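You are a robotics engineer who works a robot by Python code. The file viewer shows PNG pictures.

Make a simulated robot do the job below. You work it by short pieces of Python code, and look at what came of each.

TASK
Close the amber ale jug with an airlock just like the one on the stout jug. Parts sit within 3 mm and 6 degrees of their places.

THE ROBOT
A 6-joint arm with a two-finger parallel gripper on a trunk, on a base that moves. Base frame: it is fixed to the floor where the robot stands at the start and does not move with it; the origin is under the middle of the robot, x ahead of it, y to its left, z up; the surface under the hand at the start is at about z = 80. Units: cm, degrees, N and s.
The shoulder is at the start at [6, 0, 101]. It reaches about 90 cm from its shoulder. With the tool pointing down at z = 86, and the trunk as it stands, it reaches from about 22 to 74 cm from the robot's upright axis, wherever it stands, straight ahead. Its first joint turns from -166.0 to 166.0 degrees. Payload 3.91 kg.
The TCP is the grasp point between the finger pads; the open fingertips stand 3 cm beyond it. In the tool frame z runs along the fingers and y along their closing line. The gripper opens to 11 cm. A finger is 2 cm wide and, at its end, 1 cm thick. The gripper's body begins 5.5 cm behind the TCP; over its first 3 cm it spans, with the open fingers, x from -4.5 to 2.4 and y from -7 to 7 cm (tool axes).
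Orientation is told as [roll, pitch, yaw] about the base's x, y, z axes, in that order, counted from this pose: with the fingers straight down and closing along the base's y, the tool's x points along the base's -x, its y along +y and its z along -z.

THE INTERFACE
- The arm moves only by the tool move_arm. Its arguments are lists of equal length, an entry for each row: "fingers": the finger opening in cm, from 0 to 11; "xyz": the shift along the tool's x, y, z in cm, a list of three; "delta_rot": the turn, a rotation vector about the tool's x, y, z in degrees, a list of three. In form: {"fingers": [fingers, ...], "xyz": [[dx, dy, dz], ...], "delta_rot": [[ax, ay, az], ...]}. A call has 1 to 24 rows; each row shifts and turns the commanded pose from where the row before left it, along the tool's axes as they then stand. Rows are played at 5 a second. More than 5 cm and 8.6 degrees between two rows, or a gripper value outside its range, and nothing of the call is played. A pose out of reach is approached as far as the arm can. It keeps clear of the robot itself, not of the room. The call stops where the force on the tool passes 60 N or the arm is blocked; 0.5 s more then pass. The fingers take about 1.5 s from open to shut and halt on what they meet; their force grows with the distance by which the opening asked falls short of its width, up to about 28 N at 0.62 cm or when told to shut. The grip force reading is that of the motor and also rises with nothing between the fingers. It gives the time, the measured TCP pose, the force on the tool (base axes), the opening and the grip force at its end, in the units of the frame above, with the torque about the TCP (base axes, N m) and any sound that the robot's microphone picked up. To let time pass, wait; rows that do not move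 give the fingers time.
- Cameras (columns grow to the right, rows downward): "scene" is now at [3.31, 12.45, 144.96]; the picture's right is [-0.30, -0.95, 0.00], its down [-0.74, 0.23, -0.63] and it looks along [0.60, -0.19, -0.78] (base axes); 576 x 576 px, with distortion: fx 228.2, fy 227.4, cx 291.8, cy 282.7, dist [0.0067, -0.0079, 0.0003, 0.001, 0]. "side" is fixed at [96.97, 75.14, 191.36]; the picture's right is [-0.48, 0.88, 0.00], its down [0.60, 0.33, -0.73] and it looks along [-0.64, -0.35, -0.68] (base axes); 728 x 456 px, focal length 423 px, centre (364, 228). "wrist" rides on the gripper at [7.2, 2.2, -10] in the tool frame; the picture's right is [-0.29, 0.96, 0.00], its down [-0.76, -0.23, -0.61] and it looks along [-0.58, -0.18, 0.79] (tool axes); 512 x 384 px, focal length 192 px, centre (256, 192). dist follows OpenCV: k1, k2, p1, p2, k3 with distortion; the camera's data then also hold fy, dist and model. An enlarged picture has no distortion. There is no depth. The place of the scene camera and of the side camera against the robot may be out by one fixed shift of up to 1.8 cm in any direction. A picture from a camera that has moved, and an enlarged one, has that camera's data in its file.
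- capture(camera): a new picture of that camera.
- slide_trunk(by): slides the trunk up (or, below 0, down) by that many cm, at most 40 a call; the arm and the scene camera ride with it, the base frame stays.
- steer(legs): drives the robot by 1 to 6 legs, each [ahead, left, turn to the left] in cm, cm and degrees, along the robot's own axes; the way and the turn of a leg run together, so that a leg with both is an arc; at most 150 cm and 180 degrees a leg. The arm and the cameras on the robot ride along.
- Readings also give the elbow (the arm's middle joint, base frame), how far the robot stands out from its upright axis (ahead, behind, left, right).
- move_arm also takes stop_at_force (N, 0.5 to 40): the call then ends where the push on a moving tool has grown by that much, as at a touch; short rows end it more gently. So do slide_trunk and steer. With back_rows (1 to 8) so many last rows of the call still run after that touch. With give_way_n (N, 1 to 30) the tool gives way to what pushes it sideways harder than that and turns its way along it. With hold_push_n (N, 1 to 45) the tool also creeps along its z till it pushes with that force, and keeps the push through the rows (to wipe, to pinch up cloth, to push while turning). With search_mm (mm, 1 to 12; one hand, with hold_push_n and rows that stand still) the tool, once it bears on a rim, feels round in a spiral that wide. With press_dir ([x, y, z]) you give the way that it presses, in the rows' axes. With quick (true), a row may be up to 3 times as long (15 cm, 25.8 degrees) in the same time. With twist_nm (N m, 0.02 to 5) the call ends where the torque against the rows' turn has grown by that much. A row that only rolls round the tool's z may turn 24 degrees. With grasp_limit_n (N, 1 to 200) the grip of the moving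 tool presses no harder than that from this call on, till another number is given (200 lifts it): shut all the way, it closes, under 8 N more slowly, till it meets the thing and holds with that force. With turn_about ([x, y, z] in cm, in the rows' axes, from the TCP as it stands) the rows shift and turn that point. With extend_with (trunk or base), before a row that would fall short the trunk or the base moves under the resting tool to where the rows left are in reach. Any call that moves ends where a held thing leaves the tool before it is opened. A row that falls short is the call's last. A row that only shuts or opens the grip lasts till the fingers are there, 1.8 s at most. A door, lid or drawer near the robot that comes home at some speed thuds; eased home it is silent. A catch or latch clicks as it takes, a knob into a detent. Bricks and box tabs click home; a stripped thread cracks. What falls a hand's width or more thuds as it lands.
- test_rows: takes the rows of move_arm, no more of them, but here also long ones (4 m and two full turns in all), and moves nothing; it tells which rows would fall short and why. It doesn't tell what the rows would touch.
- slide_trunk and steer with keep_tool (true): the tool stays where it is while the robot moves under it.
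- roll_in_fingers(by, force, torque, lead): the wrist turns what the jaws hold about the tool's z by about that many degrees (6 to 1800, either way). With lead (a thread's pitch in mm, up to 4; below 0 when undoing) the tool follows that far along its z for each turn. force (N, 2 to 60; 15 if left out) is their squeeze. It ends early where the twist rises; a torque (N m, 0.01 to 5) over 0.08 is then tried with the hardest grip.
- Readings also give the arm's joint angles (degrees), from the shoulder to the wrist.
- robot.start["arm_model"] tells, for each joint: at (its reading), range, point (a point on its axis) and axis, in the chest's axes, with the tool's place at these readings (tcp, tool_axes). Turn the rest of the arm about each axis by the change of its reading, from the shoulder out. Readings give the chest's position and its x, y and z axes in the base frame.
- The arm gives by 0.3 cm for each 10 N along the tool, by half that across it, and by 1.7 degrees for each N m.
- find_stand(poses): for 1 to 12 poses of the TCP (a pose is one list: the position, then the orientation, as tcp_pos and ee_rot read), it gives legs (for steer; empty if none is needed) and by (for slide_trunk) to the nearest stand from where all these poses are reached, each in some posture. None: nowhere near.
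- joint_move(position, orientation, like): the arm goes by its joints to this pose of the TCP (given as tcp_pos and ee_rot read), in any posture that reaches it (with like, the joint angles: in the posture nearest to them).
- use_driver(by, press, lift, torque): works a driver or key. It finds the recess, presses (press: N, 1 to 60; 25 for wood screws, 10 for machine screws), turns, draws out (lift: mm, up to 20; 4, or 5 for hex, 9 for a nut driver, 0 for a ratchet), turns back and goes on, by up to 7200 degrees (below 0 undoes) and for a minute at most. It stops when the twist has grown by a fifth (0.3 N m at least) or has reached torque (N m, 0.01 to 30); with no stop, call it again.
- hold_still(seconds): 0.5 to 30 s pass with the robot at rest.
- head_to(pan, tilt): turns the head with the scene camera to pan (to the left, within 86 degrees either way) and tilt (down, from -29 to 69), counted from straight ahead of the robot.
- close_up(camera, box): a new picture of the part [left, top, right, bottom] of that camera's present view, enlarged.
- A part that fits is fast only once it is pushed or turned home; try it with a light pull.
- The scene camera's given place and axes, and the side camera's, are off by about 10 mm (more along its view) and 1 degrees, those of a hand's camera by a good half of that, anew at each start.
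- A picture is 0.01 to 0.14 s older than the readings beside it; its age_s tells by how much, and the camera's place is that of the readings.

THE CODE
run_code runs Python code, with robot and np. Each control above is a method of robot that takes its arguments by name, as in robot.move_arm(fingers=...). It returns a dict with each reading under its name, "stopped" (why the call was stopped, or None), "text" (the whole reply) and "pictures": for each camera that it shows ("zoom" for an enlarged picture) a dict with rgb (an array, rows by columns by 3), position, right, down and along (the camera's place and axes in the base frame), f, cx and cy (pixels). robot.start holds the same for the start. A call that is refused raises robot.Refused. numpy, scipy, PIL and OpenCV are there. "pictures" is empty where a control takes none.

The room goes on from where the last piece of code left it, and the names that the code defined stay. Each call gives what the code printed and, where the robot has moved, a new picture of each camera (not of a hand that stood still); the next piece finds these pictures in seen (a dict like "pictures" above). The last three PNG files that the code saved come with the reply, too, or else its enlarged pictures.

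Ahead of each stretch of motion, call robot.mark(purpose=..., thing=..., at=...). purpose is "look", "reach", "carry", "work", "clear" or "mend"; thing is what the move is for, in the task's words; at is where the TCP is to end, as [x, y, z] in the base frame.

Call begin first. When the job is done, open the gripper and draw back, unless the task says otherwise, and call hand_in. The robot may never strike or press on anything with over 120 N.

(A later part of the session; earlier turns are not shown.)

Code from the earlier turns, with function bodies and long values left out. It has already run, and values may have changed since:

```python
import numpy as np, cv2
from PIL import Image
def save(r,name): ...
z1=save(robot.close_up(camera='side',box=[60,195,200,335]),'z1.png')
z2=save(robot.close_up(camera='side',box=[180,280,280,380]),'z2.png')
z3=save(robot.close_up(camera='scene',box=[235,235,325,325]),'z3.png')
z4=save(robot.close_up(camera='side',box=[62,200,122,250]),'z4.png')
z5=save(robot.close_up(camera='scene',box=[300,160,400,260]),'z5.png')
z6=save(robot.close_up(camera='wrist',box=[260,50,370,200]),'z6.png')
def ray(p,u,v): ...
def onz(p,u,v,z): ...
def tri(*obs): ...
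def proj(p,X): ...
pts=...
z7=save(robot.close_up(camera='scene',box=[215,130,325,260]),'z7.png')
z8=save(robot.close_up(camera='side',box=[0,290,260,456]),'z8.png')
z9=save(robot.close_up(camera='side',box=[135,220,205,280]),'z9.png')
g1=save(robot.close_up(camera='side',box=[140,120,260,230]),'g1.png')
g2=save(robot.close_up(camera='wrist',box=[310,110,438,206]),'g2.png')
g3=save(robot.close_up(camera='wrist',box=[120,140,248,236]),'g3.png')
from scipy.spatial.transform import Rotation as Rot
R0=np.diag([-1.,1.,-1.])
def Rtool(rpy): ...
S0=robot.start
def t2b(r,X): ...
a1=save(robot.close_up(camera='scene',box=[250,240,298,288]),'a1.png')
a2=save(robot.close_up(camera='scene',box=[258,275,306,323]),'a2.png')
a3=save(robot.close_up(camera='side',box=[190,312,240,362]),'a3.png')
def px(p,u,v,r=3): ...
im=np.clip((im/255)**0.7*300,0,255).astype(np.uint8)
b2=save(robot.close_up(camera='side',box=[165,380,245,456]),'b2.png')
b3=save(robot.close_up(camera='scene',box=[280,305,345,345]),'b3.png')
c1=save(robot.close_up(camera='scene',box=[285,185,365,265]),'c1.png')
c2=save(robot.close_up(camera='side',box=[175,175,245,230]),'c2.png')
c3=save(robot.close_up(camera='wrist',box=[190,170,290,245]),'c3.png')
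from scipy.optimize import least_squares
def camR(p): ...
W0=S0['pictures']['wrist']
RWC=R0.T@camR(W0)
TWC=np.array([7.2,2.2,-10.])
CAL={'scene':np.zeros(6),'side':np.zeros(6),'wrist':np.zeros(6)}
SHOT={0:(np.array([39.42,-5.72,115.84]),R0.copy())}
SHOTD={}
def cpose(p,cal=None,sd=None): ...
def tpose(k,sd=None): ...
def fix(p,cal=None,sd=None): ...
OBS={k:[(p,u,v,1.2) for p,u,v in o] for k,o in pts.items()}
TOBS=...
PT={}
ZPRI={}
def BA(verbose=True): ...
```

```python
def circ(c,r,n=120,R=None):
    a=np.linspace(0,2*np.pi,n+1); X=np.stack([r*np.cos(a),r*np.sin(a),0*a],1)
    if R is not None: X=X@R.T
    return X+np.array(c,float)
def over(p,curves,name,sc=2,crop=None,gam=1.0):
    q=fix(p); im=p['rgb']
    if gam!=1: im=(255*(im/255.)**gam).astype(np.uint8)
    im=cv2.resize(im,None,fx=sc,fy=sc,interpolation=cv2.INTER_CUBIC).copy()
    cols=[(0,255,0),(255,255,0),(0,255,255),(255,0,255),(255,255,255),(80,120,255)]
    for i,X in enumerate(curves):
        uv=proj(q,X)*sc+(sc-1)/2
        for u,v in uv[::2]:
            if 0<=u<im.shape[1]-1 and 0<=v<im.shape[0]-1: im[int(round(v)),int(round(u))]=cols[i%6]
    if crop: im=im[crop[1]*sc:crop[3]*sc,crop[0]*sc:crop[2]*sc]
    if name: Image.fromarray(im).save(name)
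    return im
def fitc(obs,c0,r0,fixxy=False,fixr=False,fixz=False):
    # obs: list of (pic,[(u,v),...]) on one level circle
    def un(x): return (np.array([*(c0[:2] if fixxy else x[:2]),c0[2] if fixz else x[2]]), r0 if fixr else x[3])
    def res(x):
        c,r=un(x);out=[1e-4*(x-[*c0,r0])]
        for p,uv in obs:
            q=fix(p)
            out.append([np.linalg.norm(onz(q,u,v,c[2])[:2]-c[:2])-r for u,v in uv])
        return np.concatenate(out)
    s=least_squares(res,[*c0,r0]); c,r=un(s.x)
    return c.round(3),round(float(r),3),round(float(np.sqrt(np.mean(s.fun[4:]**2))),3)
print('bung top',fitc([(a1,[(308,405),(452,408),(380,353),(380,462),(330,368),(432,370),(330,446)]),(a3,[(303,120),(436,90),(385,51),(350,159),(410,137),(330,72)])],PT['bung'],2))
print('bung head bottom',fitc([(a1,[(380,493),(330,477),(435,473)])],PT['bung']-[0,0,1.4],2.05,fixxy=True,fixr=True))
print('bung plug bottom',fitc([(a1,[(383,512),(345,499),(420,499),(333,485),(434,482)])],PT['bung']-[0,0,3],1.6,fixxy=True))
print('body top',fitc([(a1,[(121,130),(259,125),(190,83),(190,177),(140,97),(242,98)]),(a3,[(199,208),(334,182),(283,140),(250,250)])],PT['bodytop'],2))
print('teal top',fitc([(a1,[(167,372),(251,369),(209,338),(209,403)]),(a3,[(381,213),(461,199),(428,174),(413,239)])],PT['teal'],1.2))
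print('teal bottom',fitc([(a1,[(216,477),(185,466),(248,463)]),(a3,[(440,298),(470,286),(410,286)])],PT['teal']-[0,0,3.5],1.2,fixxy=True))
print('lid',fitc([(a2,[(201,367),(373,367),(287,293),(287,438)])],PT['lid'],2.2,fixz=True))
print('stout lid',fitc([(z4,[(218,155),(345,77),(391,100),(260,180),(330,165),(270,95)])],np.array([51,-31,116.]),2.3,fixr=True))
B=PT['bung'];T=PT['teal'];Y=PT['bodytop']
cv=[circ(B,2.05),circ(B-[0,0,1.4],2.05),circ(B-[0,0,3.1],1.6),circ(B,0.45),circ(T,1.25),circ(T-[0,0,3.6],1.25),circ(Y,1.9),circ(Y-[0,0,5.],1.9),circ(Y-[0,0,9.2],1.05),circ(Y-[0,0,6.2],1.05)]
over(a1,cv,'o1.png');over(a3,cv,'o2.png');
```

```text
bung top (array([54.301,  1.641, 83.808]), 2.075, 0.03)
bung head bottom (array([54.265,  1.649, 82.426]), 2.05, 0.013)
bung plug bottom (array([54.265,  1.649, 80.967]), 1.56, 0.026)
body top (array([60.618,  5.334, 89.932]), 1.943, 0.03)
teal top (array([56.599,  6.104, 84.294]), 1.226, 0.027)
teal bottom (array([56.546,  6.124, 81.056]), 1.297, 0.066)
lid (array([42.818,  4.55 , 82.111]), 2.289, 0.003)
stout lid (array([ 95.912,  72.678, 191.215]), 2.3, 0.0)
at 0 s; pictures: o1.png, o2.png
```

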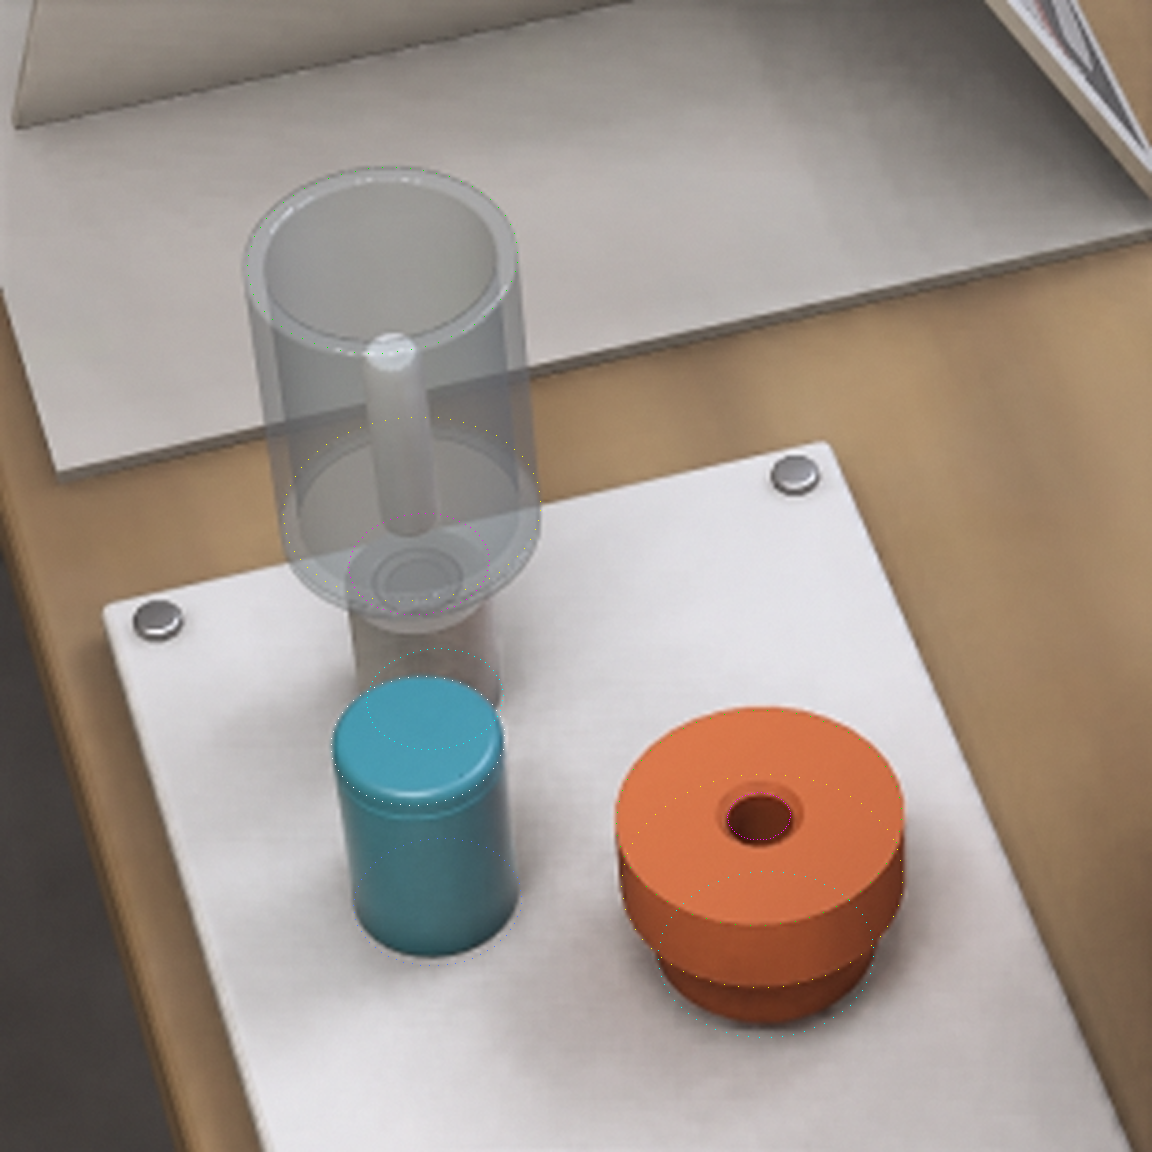

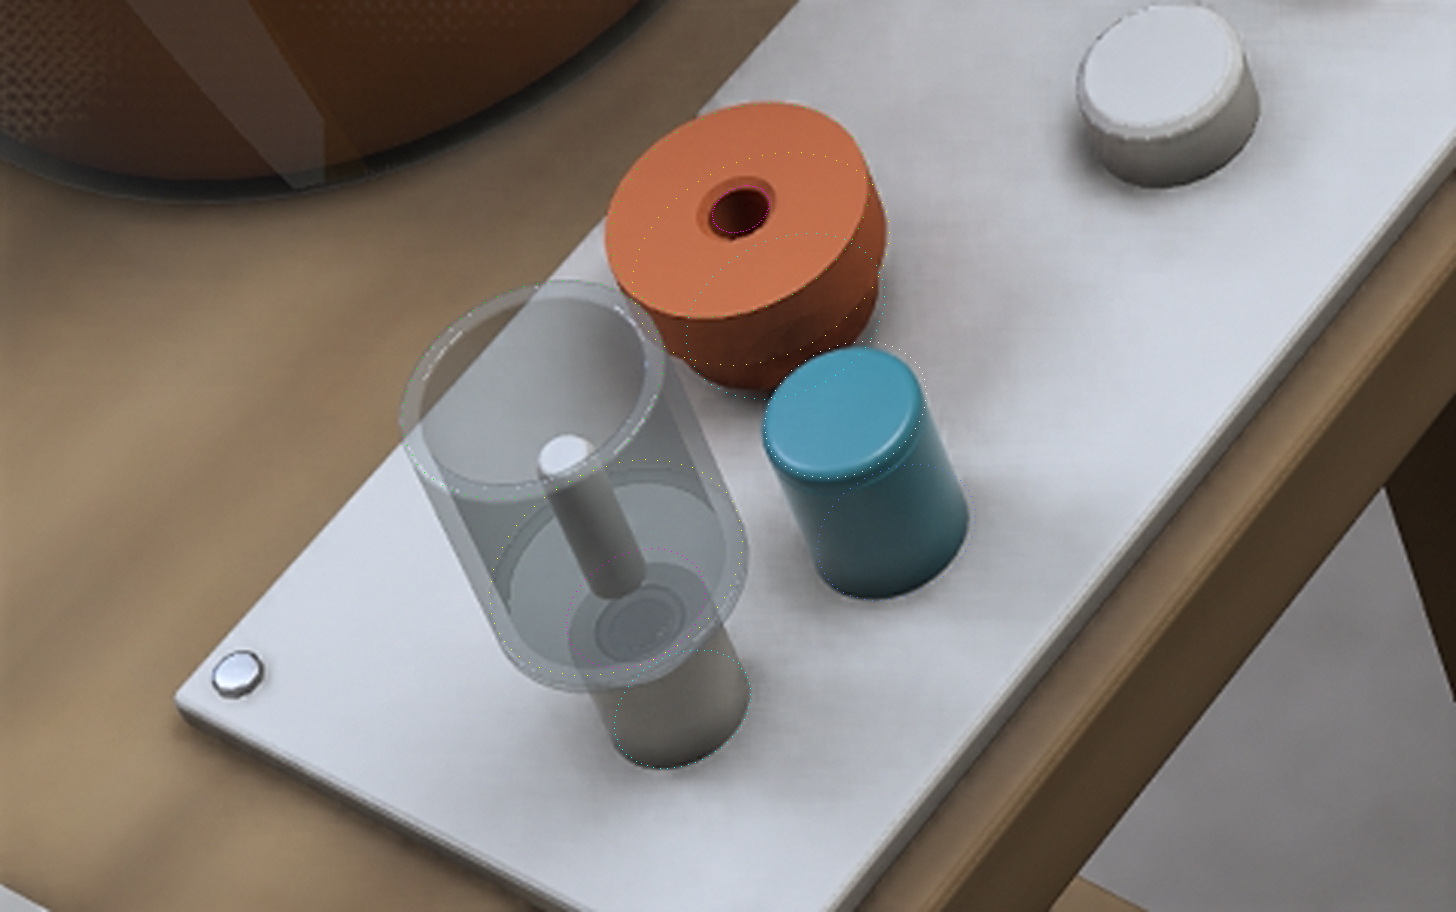

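```python
M=PT['mouth']
d1=save(robot.close_up(camera='scene',box=[280,195,395,310]),'d1.png'); d1['cam']='scene'
cv=[circ([M[0],M[1],80.2],8.2),circ([M[0],M[1],99],8.2),circ(M,2.2),circ(M,1.7)]
over(d1,cv,'o1.png');over(z1,cv,'o2.png')
def box(x,y,z,k=0):
    t,R=tpose(k);L=[]
    s=np.linspace(0,1,40)[:,None]
    C=np.array([[a,b,c] for a in x for b in y for c in z],float)
    for i in range(8):
        for j in range(i):
            if (C[i]!=C[j]).sum()==1: L.append(C[i]+(C[j]-C[i])*s)
    return t+np.concatenate(L)@R.T
t,R=tpose(0)
over(g1,[box([-2.4,2.4],[-5.5,5.5],[-5.5,-11]),box([-4.5,-2.4],[-1.7,1.7],[-6.5,-10]),circ(t+[0,0,12],4.2),box([7,10.5],[1,4],[-10,-13])],'o3.png',gam=0.6);
print('card bottom',onz(fix(z7),416,524,80.3),onz(fix(z8),436,170,80.3), 'gusset',onz(fix(z7),203,511,80.3))
```

```text
d1.png {'position': array([  3.31,  12.45, 144.96]), 'right': array([-2.966e-01, -9.550e-01,  4.000e-04]), 'down': array([-0.7403,  0.2296, -0.6319]), 'along': array([ 0.6034, -0.1877, -0.775 ]), 'f': 1139.4, 'cx': 60.3, 'cy': 439.3, 'age_s': 0.032, 'rgb': (576, 576, 3)}
card bottom [68.65848154 -9.14965331 80.3       ] [68.15992247 -8.5149098  80.3       ] gusset [75.76511532  9.21586291 80.3       ]
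at 0 s; pictures: o1.png, o2.png, o3.png
```

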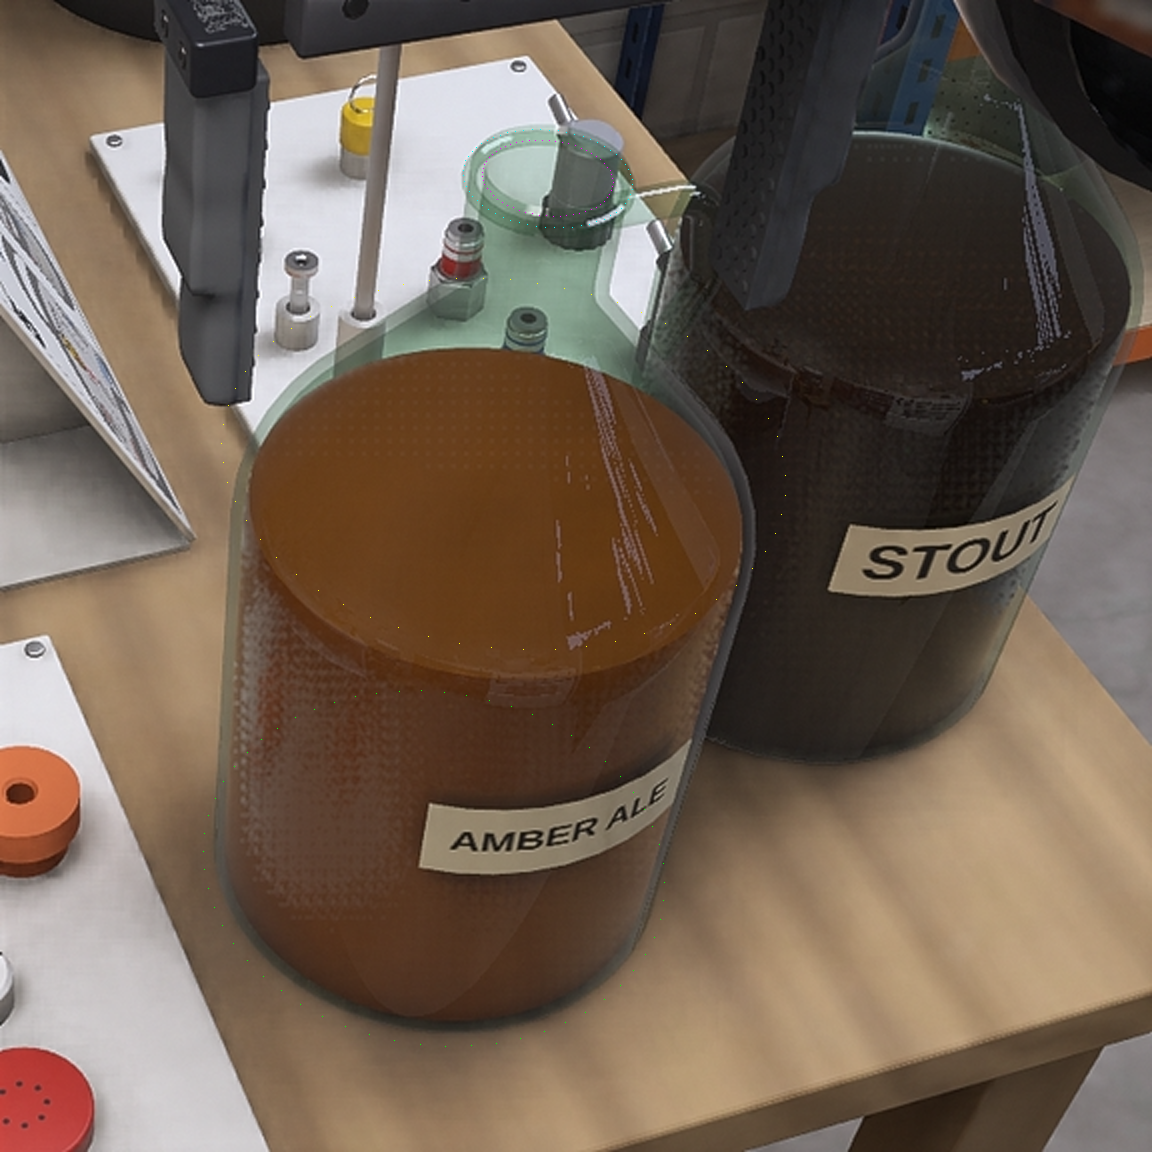

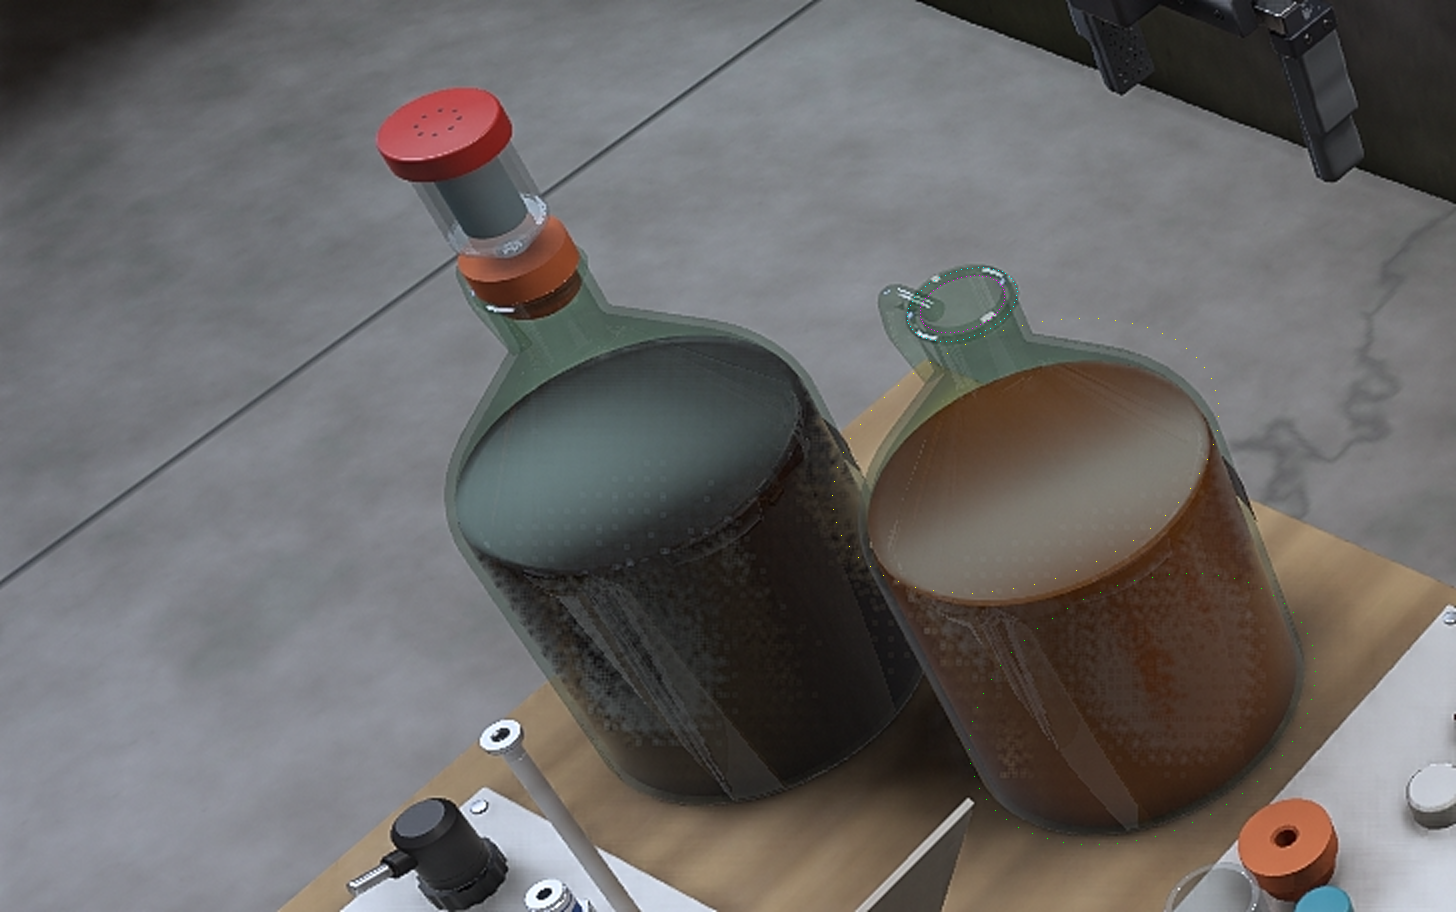

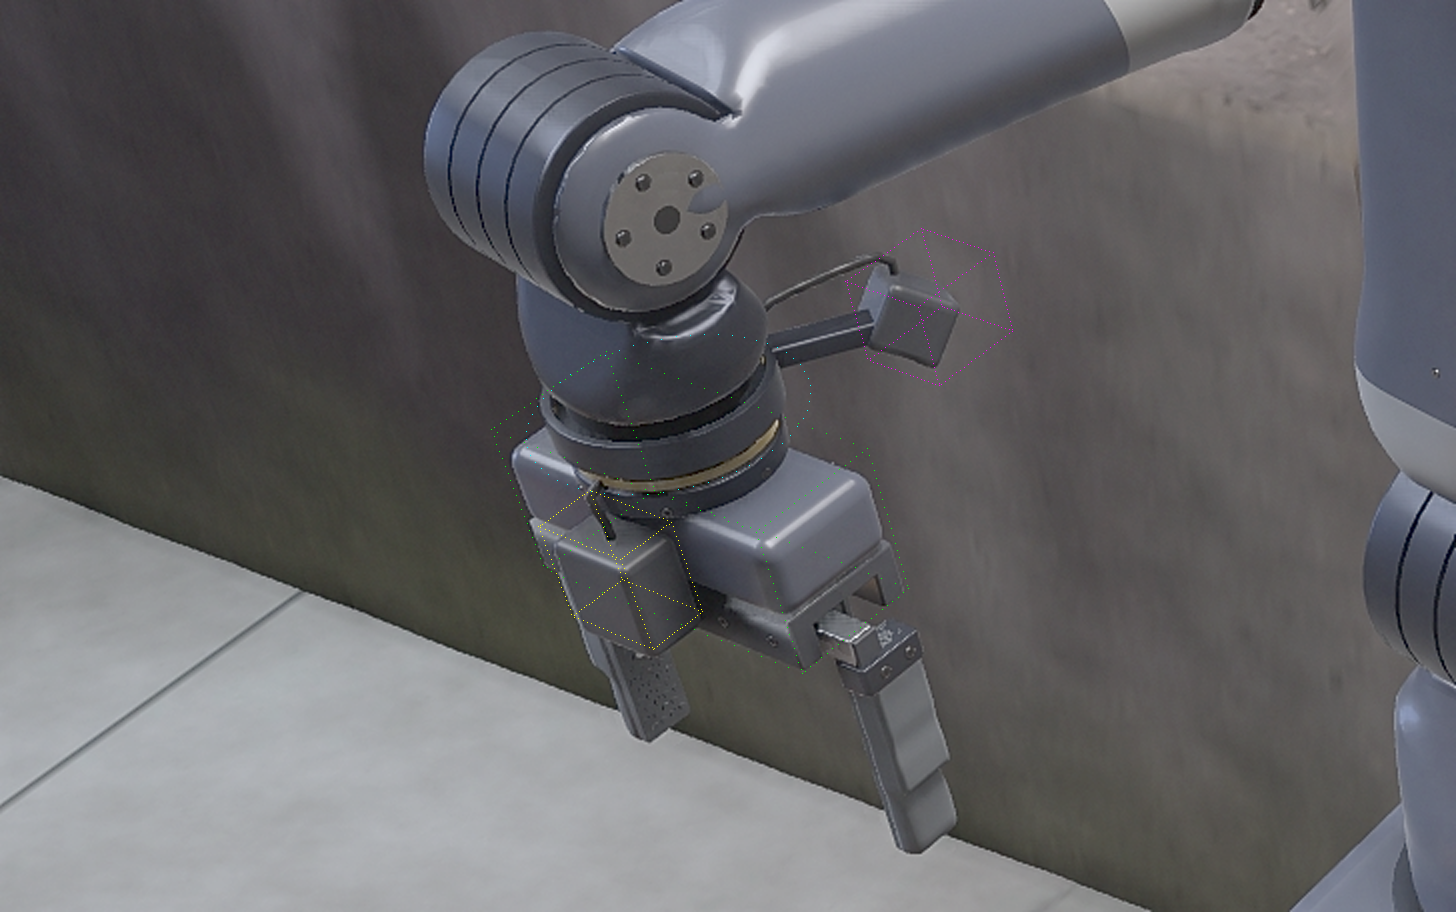

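```python
CMD={'p':np.array([39.42,-5.72,115.84]),'R':R0.copy(),'g':11.0}
LOG=[]
def bez(P,s):
    P=[np.array(p,float) for p in P]
    while len(P)>1: P=[a+(b-a)*s for a,b in zip(P[:-1],P[1:])]
    return P[0]
def ease(s): return 0.5*s+0.5*(3*s*s-2*s**3) if False else (1-np.cos(np.pi*s))/2*0.7+0.3*s
def plan(ctrl,yaw=None,g=None,n=12,rs=(0,1),gs=(0,1),R1=None,start=None,lin=False):
    st=CMD if start is None else start
    P=[st['p']]+list(ctrl)
    ss=np.linspace(0,1,200); C=np.array([bez(P,s) for s in ss]); L=np.r_[0,np.cumsum(np.linalg.norm(np.diff(C,axis=0),axis=1))]
    if R1 is None: R1=st['R'] if yaw is None else Rtool([0,0,yaw])
    rv=Rot.from_matrix(R1@st['R'].T).as_rotvec()
    g=st['g'] if g is None else g
    out=[]
    for i in range(1,n+1):
        s=i/n; e=s if lin else ease(s)
        p=bez(P,np.interp(e*L[-1],L,ss)) if L[-1]>1e-6 else np.array(P[-1],float)
        a=np.clip((s-rs[0])/(rs[1]-rs[0]),0,1); a=0.5*a+0.5*ease(a)
        b=np.clip((s-gs[0])/(gs[1]-gs[0]),0,1)
        out.append({'p':p,'R':Rot.from_rotvec(rv*a).as_matrix()@st['R'],'g':st['g']+(g-st['g'])*b})
    return out
def rows(path):
    cur=CMD; F=[];X=[];D=[]
    for w in path:
        X.append((cur['R'].T@(w['p']-cur['p'])).round(4).tolist())
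        D.append(np.degrees(Rot.from_matrix(cur['R'].T@w['R']).as_rotvec()).round(4).tolist())
        F.append(round(float(w['g']),3)); cur=w
    return dict(fingers=F,xyz=X,delta_rot=D)
def go(path,**kw):
    global last
    r=robot.move_arm(**rows(path),**kw); last=r
    if r['stopped'] is None and not any(k in kw for k in ('hold_push_n','give_way_n')):
        CMD.update(path[-1])
    else:
        CMD.update({'p':np.array(r['tcp_pos'],float),'R':path[-1]['R'],'g':path[-1]['g']})
    LOG.append((dict(CMD),r))
    print(r['text']); print('cmd',CMD['p'].round(2),'read-cmd',(np.array(r['tcp_pos'])-CMD['p']).round(2))
    return r
def info(path):
    r=rows(path); print('n',len(path),'max step',np.linalg.norm(r['xyz'],axis=1).max().round(2),'max rot',np.linalg.norm(r['delta_rot'],axis=1).max().round(2))
BUNG=np.array([54.29,1.64,83.8])
path=plan([[50,1.6,117],[54.3,1.64,112],[54.3,1.64,93.5]],yaw=-100,g=6.0,n=18,rs=(0,0.85),gs=(0,0.6))
info(path)
for w in path: print(w['p'].round(1),round(Rot.from_matrix(w['R']@R0.T).as_euler('xyz',degrees=True)[2]),round(w['g'],1),'dist to jug axis',np.linalg.norm(w['p'][:2]-M[:2]).round(1))
print(robot.test_rows(**rows(path))['text'])
```

```text
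n 18 max step 2.59 max rot 7.83
[ 40.   -5.3 115.9] -5 10.5 dist to jug axis 12.5
[ 40.9  -4.7 116. ] -10 10.1 dist to jug axis 12.1
[ 42.1  -3.9 116. ] -16 9.6 dist to jug axis 11.8
[ 43.6  -3.  115.9] -23 9.1 dist to jug axis 11.6
[ 45.3  -2.  115.7] -30 8.7 dist to jug axis 11.6
[ 47.2  -1.  115.1] -37 8.2 dist to jug axis 11.9
[ 49.1  -0.  113.9] -45 7.8 dist to jug axis 12.5
[ 50.7   0.7 112.2] -53 7.3 dist to jug axis 13.1
[ 52.    1.1 110. ] -61 6.8 dist to jug axis 13.7
[ 52.9   1.4 107.5] -68 6.4 dist to jug axis 14.1
[ 53.4   1.5 105.1] -75 6.0 dist to jug axis 14.3
[ 53.8   1.6 102.7] -82 6.0 dist to jug axis 14.5
[ 54.    1.6 100.5] -88 6.0 dist to jug axis 14.6
[54.2  1.6 98.5] -94 6.0 dist to jug axis 14.6
[54.3  1.6 96.7] -99 6.0 dist to jug axis 14.6
[54.3  1.6 95.3] -100 6.0 dist to jug axis 14.6
[54.3  1.6 94.2] -100 6.0 dist to jug axis 14.6
[54.3  1.6 93.5] -100 6.0 dist to jug axis 14.6
every row is in reach
at 0 s; pictures: scene, wrist, side
```

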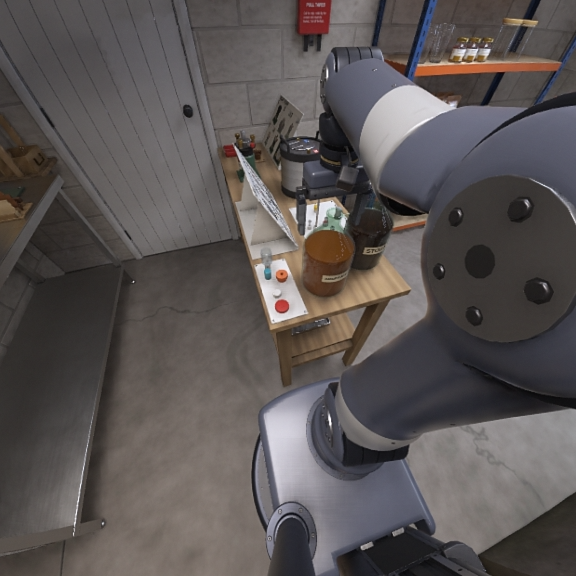

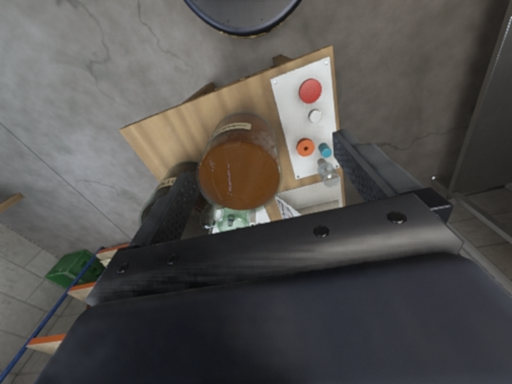

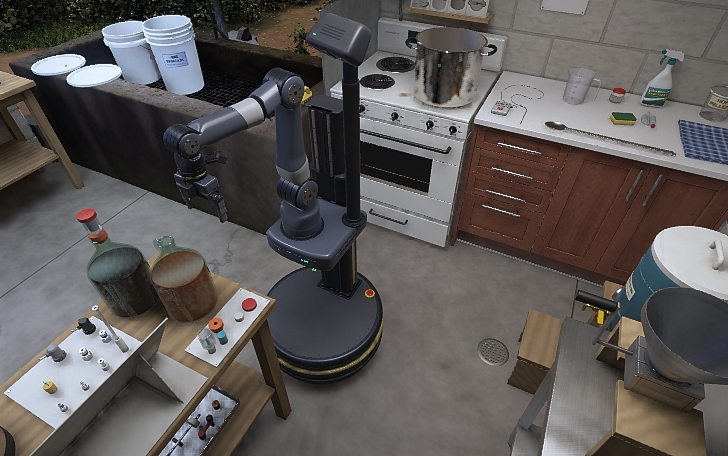

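```python
NS=[0]
def shot(r=None):
    r=last if r is None else r
    NS[0]+=1; k=NS[0]
    w=robot.capture(camera='wrist')['pictures']['wrist']
    Rm=camR(w)@RWC.T
    SHOT[k]=(np.array(r['tcp_pos'],float)*0.5+0.5*(w['position']-Rm@TWC),Rm)
    print('shot',k,'tcp read',r['tcp_pos'],'from cam',(w['position']-Rm@TWC).round(2),'cmd',CMD['p'].round(2),Rot.from_matrix(Rm@R0.T).as_euler('xyz',degrees=True).round(2))
    return k
def zoom(cam,box,name=None):
    p=robot.close_up(camera=cam,box=[int(round(b)) for b in box])['pictures']['zoom']; p['cam']=cam
    if cam=='wrist': p['shot']=NS[0]
    if name: Image.fromarray(p['rgb']).save(name)
    return p
def full(cam):
    p=robot.capture(camera=cam)['pictures'][cam]; p['cam']=cam
    if cam=='wrist': p['shot']=NS[0]
    return p
def zat(cam,X,half,name=None):
    p=full(cam); u,v=proj(fix(p),X); h,w=p['rgb'].shape[:2]; a=half*w/h
    u=np.clip(u,a,w-a); v=np.clip(v,half,h-half)
    return zoom(cam,[u-a,v-half,u+a,v+half],name)
m_sc=zat('scene',M,24); m_sd=zat('side',M,20)
robot.mark(purpose='reach',thing='bung of the airlock',at=[54.3,1.6,85.7])
r=go(path); k=shot()
w1=zat('wrist',[54.5,4,84],70,'w1.png')
s1=zat('scene',[54.3,1.6,88],35,'s1.png')
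s2=zat('scene',[51,-22,110],40,'s2.png')
```

```text
clock: 4.6
tcp_pos: [54.19, 1.63, 93.62]
ee_rot: [-0.1, 0.2, -99.9]
ft_force: [-0.2, 0.4, 0.3]
moment: [-0.02, 0.0, -0.02]
grip_width: 6.04
gripper_force: 0.1
joint angles: [-1.8, 36.9, 0.0, 79.7, 0.3, 63.4, 101.5]
elbow: [25.39, 0.41, 131.82]
joints allow a turn about the tool's z of: [70.0, -270.0]
trunk travel left (down, up): [-45.0, 14.0]
robot x, y, heading: [-0.02, -0.11, 0.0]
stands out: [60.1, 29.6, 29.6, 29.6]
chest position: [0.11, 0.07, 101.04]
chest axes: [[1.0, 0.0, -0.0008], [0.0, 1.0, -0.0005], [0.0008, 0.0005, 1.0]]
head pan, tilt: [-17.3, 50.8]
cmd [54.3   1.64 93.5 ] read-cmd [-0.11 -0.01  0.12]
shot 1 tcp read [54.19, 1.63, 93.62] from cam [54.31  1.59 93.62] cmd [54.3   1.64 93.5 ] [ -0.1    0.31 -99.72]
at 5 s; pictures: scene, wrist, side, w1.png, s1.png, s2.png
```

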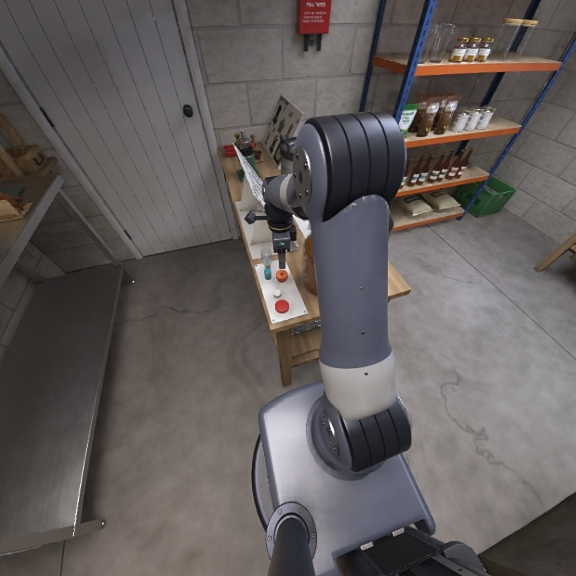

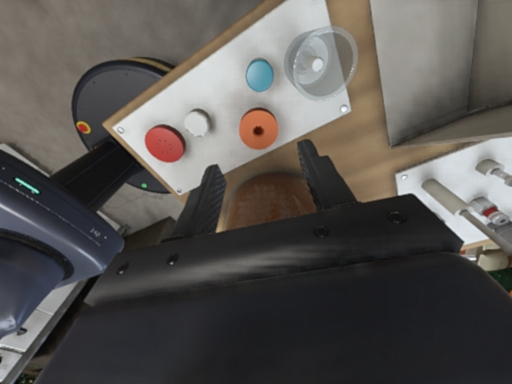

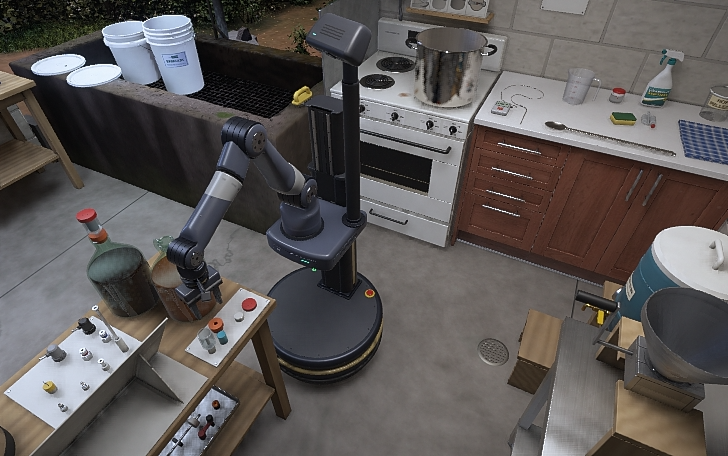

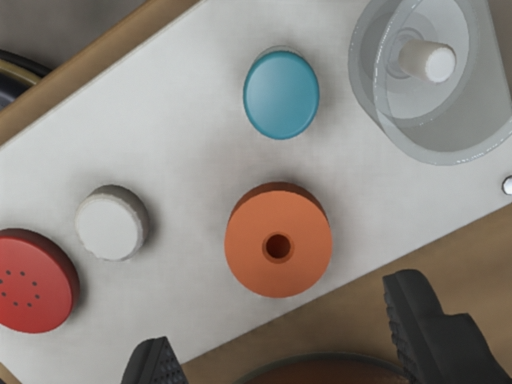

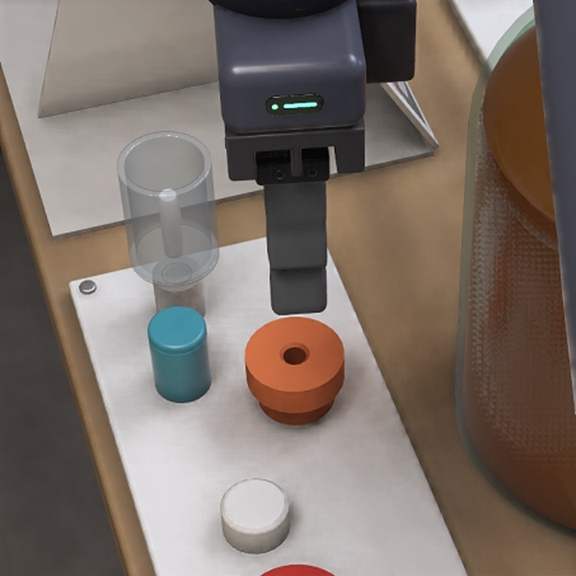

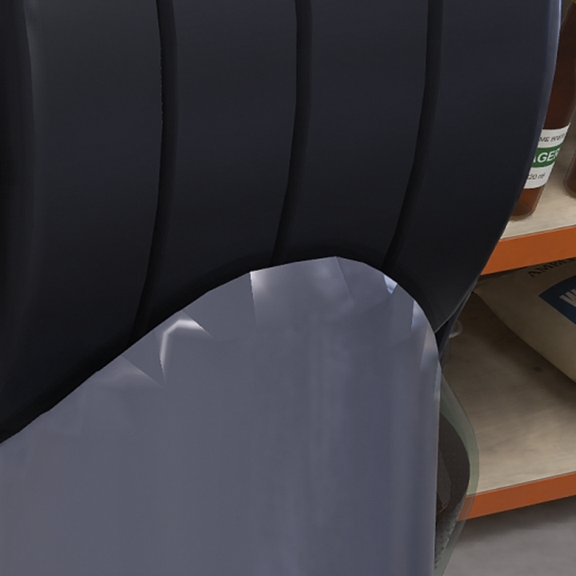

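```python
w2=zoom('wrist',[105,95,241,197],'w2.png')
w3=zoom('wrist',[230,15,390,135],'w3.png')
w4=zoom('wrist',[195,95,331,197],'w4.png')
for n in ['s_near_left','s_near_right','lid','white']: print(n,proj(fix(w2),PT[n]).round(1))
for n in ['s_far_right','teal','bodytop','tube','bung']: print(n,proj(fix(w3),PT[n]).round(1))
t,R=tpose(1)
print('bung',proj(fix(w4),PT['bung']).round(1))
for X in ([1,3,3],[-1,3,3],[1,-3,3],[-1,-3,3]): print(X,proj(fix(w4),t+R@np.array(X)).round(1))
for X in ([1,-4,3],[-1,-4,3]): print(X,proj(fix(s1),t+R@np.array(X)).round(1))
```

```text
s_near_left [ 55.8 137. ]
s_near_right [279.5 363.7]
lid [219.1 198. ]
white [343.6 115. ]
s_far_right [367.3 302.8]
teal [ 95.2 201.4]
bodytop [310.6 175.6]
tube [284.8 166. ]
bung [ 92.2 375.7]
bung [240.2 140.9]
[1, 3, 3] [379.5 176.9]
[-1, 3, 3] [396.2 265.8]
[1, -3, 3] [ 86.8 258.4]
[-1, -3, 3] [123.7 335.3]
[1, -4, 3] [270.8 316.9]
[-1, -4, 3] [323.6 312.8]
at 5 s; pictures: w2.png, w3.png, w4.png
```

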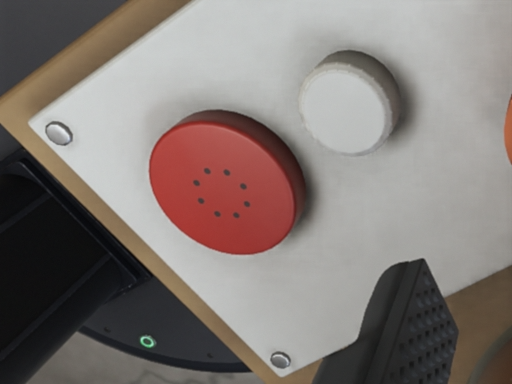

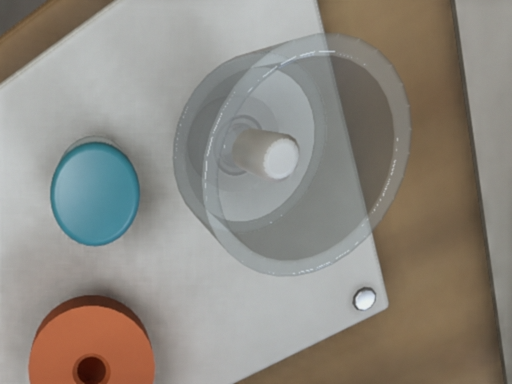

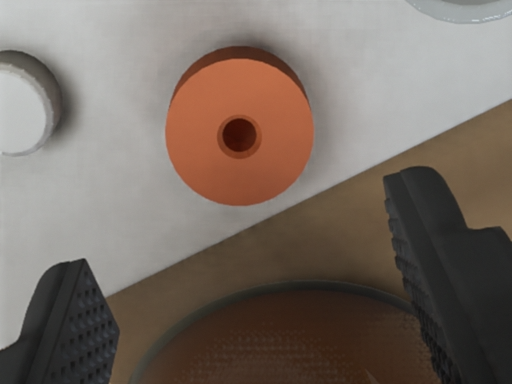

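```python
from scipy.ndimage import map_coordinates, gaussian_filter
def edges(p,c,r,win=6,n=72,ang=None,chan=None,sign=0,R=None,sm=0.8):
    q=fix(p); im=p['rgb'].astype(float)
    if chan is not None: im=(im@np.array(chan,float))[...,None]
    im=gaussian_filter(im,(sm,sm,0))
    a=np.radians(np.linspace(0,360,n,endpoint=False) if ang is None else ang)
    E=np.stack([np.cos(a),np.sin(a),0*a],1); Tn=np.stack([-np.sin(a),np.cos(a),0*a],1)
    if R is not None: E=E@R.T; Tn=Tn@R.T
    U=proj(q,c+r*E); Tt=proj(q,c+r*E+0.01*Tn)-U; Tt/=np.linalg.norm(Tt,axis=1)[:,None]
    N=np.stack([Tt[:,1],-Tt[:,0]],1); N*=np.sign(((U-proj(q,c))*N).sum(1))[:,None]
    s=np.arange(-win,win+.01,.25); out=[]
    for u,nn,tt in zip(U,N,Tt):
        if not(3<u[0]<im.shape[1]-3 and 3<u[1]<im.shape[0]-3): continue
        pr=np.mean([np.stack([map_coordinates(im[...,k],[u[1]+s*nn[1]+o*tt[1],u[0]+s*nn[0]+o*tt[0]],order=1,mode='nearest') for k in range(im.shape[2])],1) for o in(-1,0,1)],0)
        g=np.gradient(gaussian_filter(pr,(2,0)),axis=0)
        g=np.linalg.norm(g,axis=1) if not sign else sign*g[:,0]
        i=g.argmax()
        if 0<i<len(s)-1: out.append(u+s[i]*nn)
    return np.array(out)
def cfit(p,c,r,fixr=False,it=2,**kw):
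    q=fix(p); c=np.array(c,float)
    for _ in range(it):
        E=edges(p,c,r,**kw); X=np.array([onz(q,u,v,c[2])[:2] for u,v in E])
        s=least_squares(lambda x:np.r_[np.linalg.norm(X-x[:2],axis=1)-(r if fixr else x[2]),1e-5*(x[2]-r)],[c[0],c[1],r],loss='cauchy',f_scale=0.015)
        c=np.array([s.x[0],s.x[1],c[2]]); r=r if fixr else s.x[2]; kw['win']=min(kw.get('win',6),4)
    return c,r,float(np.median(np.abs(s.fun))),E
def blob(p,u,v,rad=5,dark=True):
    im=p['rgb'].astype(float)[...,0]
    for _ in range(3):
        u0,v0=int(round(u)),int(round(v)); s=im[v0-rad:v0+rad+1,u0-rad:u0+rad+1]
        w=np.clip(np.median(s)-s-8,0,None) if dark else np.clip(s-np.median(s)-8,0,None)
        yy,xx=np.mgrid[v0-rad:v0+rad+1,u0-rad:u0+rad+1]; u,v=(w*xx).sum()/w.sum(),(w*yy).sum()/w.sum()
    return u,v
hl=np.array([blob(w2,u,v) for u,v in [(207,171),(226,173),(243,186),(247,204),(236,215),(217,214),(201,201),(196,183)]])
cl=np.mean([onz(fix(w2),u,v,PT['lid'][2]) for u,v in hl],0)
OBS['lid'].append((w2,*proj(fix(w2),cl),0.8))
hl=np.array([blob(a2,u,v,6) for u,v in [(283,337),(305,342),(316,358),(310,377),(289,387),(267,382),(256,365),(263,347)]])
OBS['lid'].append((a2,*hl.mean(0),1.2))
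OBS['s_near_left'].append((w2,59,133,1.2));OBS['s_near_right'].append((w2,280,359,1.2));OBS['s_far_right'].append((w3,364.5,298.5,1.2))
OBS['tube'].append((w3,281,159,1.5));OBS['white'].append((w2,343,111,1.5))
BA(False)
for p in (w4,a1,a3):
    c,r_,e,E=cfit(p,PT['bung'],2.07,win=8); print('bung',p['cam'],c.round(3),round(r_,3),e); OBS['bung'].append((p,*proj(fix(p),c),0.8))
for p in (w3,a1,a3):
    c,r_,e,E=cfit(p,PT['teal'],1.2,win=8); print('teal',p['cam'],c.round(3),round(r_,3),e)
    if p is w3: OBS['teal'].append((p,*proj(fix(p),c),2))
for p in (w3,a1,a3):
    c,r_,e,E=cfit(p,PT['bodytop'],1.94,win=6); print('body',p['cam'],c.round(3),round(r_,3),e); OBS['bodytop'].append((p,*proj(fix(p),c),2))
TOBS+=[(w4,1,[1,3.02,3],383,177,3),(w4,1,[1,-3.02,3],85,259,3),(w4,1,[-1,-3.02,3],120,332,4),(s1,1,[0,-4,3],299,314,2)]
BA()
```

```text
bung wrist [54.249  1.691 83.492] 2.099 0.002815573407842553
bung scene [54.319  1.687 83.492] 2.095 0.0037221527330353332
bung side [54.303  1.653 83.492] 2.094 0.003867110217915304
teal wrist [56.586  6.236 84.071] 1.237 0.001962582765006049
teal scene [56.64   6.227 84.071] 1.183 0.010424965538275544
teal side [56.601  6.162 84.071] 1.165 0.010927673870033017
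body wrist [60.598  5.424 89.665] 1.936 0.007244372654791942
body scene [60.65   5.416 89.665] 1.966 0.007929111749222395
body side [60.667  5.405 89.665] 1.931 0.007810170127953375
cost 12.72315448388509
scene [ 0.23  0.19 -1.72  0.04  0.43  1.33] [0.21 0.2  0.23 0.16 0.19 0.22]
side [-0.43 -0.07  0.17  0.25 -0.27 -0.19] [0.64 0.51 0.52 0.24 0.23 0.24]
wrist [-0.13 -0.26 -0.07  0.19  0.16 -0.14] [0.06 0.05 0.06 0.14 0.17 0.2 ]
shot 0 [ 0.    0.02 -0.01  0.02  0.01  0.03]
shot 1 [-0.   -0.02  0.01  0.    0.01 -0.03]
s_near_left [38.87  8.32 80.72] [0.09 0.08 0.12]
s_near_right [39.25 -2.02 80.71] [0.08 0.08 0.13]
s_far_right [63.57 -1.17 80.7 ] [0.08 0.09 0.17]
s_far_left [63.19  9.23 80.79] [0.1  0.09 0.17]
lid [42.88  4.59 81.86] [0.07 0.07 0.11]
white [48.13  5.01 82.12] [0.07 0.07 0.13]
bung [54.27  1.71 83.64] [0.06 0.06 0.12]
teal [56.55  6.23 84.17] [0.07 0.07 0.14]
bodytop [60.59  5.42 89.77] [0.07 0.07 0.12]
tube [60.58  5.43 87.96] [0.07 0.07 0.14]
keg_screw [ 96.13 -34.36  80.55] [0.24 0.29 0.34]
redpost [ 79.23 -24.43  84.56] [0.17 0.2  0.25]
bluepost [ 72.63 -24.54  84.62] [0.16 0.17 0.23]
poppet [ 79.01 -16.94  84.47] [0.15 0.18 0.23]
mouth [ 50.29 -12.38 108.14] [0.12 0.13 0.14]
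cardtop [ 67.52   5.87 106.25] [0.19 0.16 0.18]
cardbase [67.5  10.17 80.36] [0.18 0.17 0.27]
at 5 s; pictures: none, as the robot has not moved
```

```python
path=plan([[54.29,1.73,85.4]],g=5.2,n=6)
path.append({**path[-1],'g':3.0})
info(path)
robot.mark(purpose='reach',thing='bung of the airlock',at=[54.3,1.7,85.4])
r=go(path); k=shot()
t,R=tpose(k)
w5=zat('wrist',t+R@[0,0,2],48,'w5.png')
s5=zat('scene',t+R@[0,0,1],24,'s5.png')
d5=zat('side',t+R@[0,0,1],22,'d5.png')
```

```text
n 7 max step 1.82 max rot 0.0
clock: 6.6
tcp_pos: [54.17, 1.91, 85.41]
ee_rot: [-0.1, -0.2, -99.9]
ft_force: [-0.4, -0.4, -0.3]
moment: [-0.01, 0.03, 0.03]
grip_width: 4.0
gripper_force: 27.5
joint angles: [-2.1, 44.7, 0.0, 83.1, 0.0, 52.2, 101.9]
elbow: [29.3, 0.95, 128.94]
joints allow a turn about the tool's z of: [70.0, -270.0]
trunk travel left (down, up): [-45.0, 14.0]
robot x, y, heading: [-0.02, -0.11, 0.0]
stands out: [60.2, 29.6, 29.6, 29.6]
chest position: [0.13, 0.07, 101.04]
chest axes: [[1.0, 0.0, -0.0009], [0.0, 1.0, -0.0005], [0.0009, 0.0005, 1.0]]
head pan, tilt: [-17.3, 50.8]
cmd [54.29  1.73 85.4 ] read-cmd [-0.12  0.18  0.01]
shot 2 tcp read [54.17, 1.91, 85.41] from cam [54.45  1.75 85.33] cmd [54.29  1.73 85.4 ] [-2.00e-02 -7.00e-02 -9.97e+01]
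at 7 s; pictures: scene, wrist, side, w5.png, s5.png, d5.png
```

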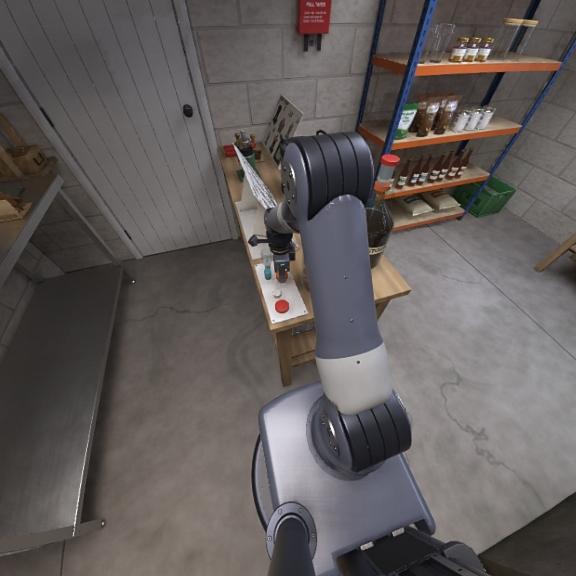

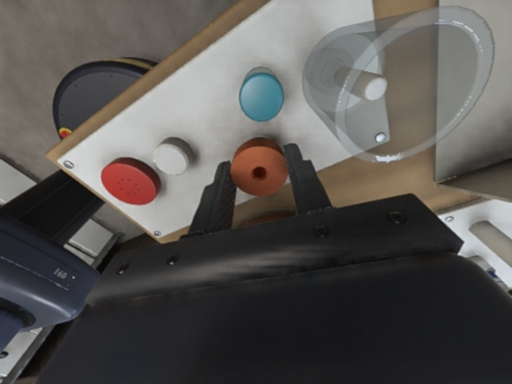

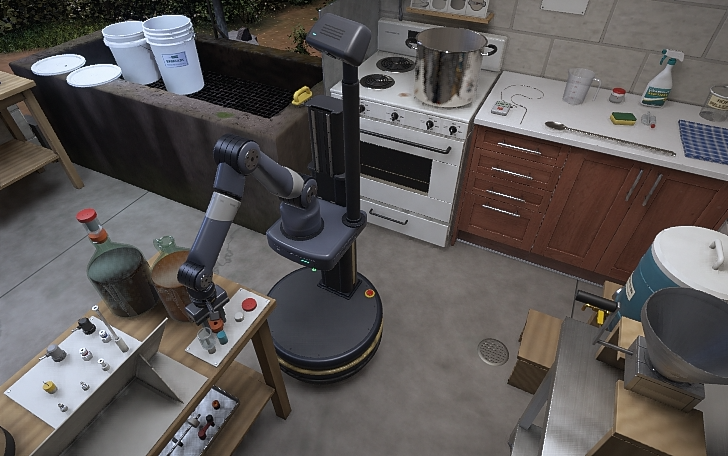

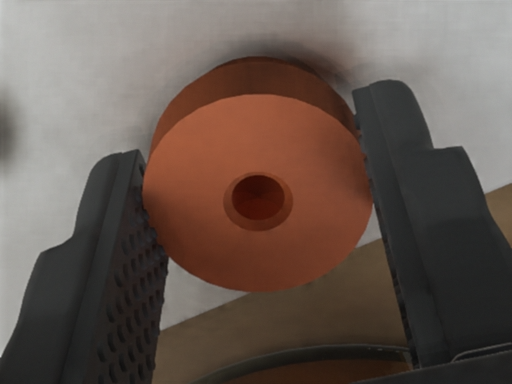

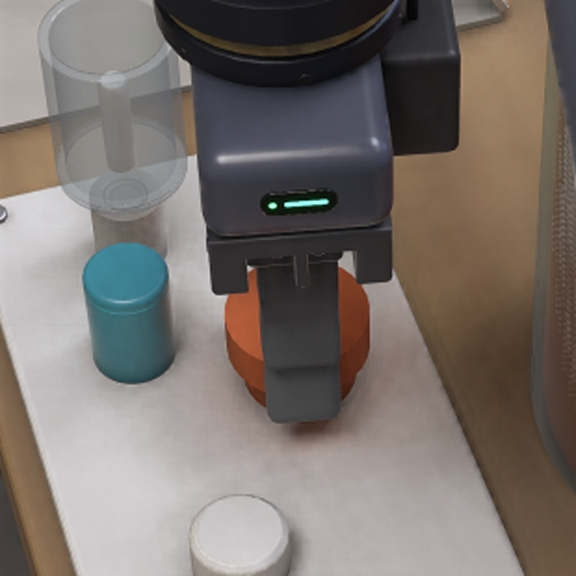

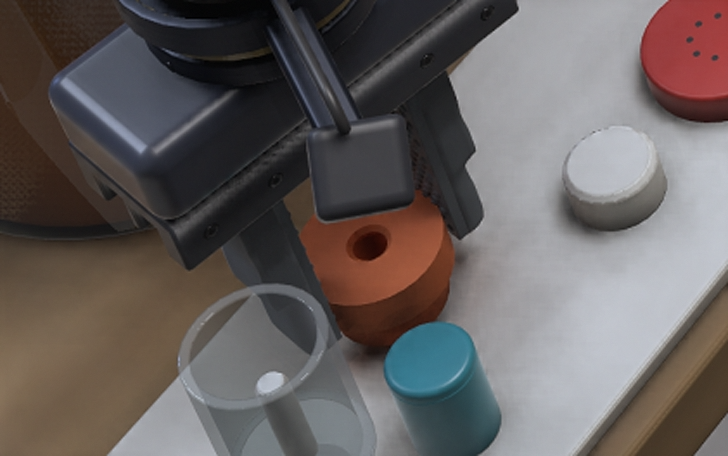

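```python
st1=zoom('scene',[362,145,410,193],'st1.png')
st2=zoom('scene',[350,145,430,225],'st2.png')
w6=zoom('wrist',[55,125,205,240],'w6.png')
w7=zoom('wrist',[230,0,500,175],'w7.png')
def blendshot(k,cmd,Rc):
    t,R=SHOT[k]; SHOT[k]=(0.5*t+0.5*np.array(cmd), Rot.from_rotvec(0.3*Rot.from_matrix(R@Rc.T).as_rotvec()).as_matrix()@Rc)
blendshot(1,[54.3,1.64,93.5],Rtool([0,0,-100]));blendshot(2,[54.29,1.73,85.4],Rtool([0,0,-100]))
_shot=shot
def shot(r=None):
    k=_shot(r); blendshot(k,CMD['p'],CMD['R']); return k
for n in ['s_near_left','s_near_right','lid','white']: print(n,proj(fix(w6),PT[n]).round(1))
for n in ['s_far_right','teal','bodytop','tube','bung']: print(n,proj(fix(w7),PT[n]).round(1))
```

```text
s_near_left [ 49.2 136.1]
s_near_right [346.9 364.6]
lid [249.7 209.1]
white [388.7 121.6]
s_far_right [285.9 260. ]
teal [ 57.9 188.7]
bodytop [339.8 194.3]
tube [277.7 170.4]
bung [ 55.8 330. ]
at 7 s; pictures: st2.png, w6.png, w7.png
```

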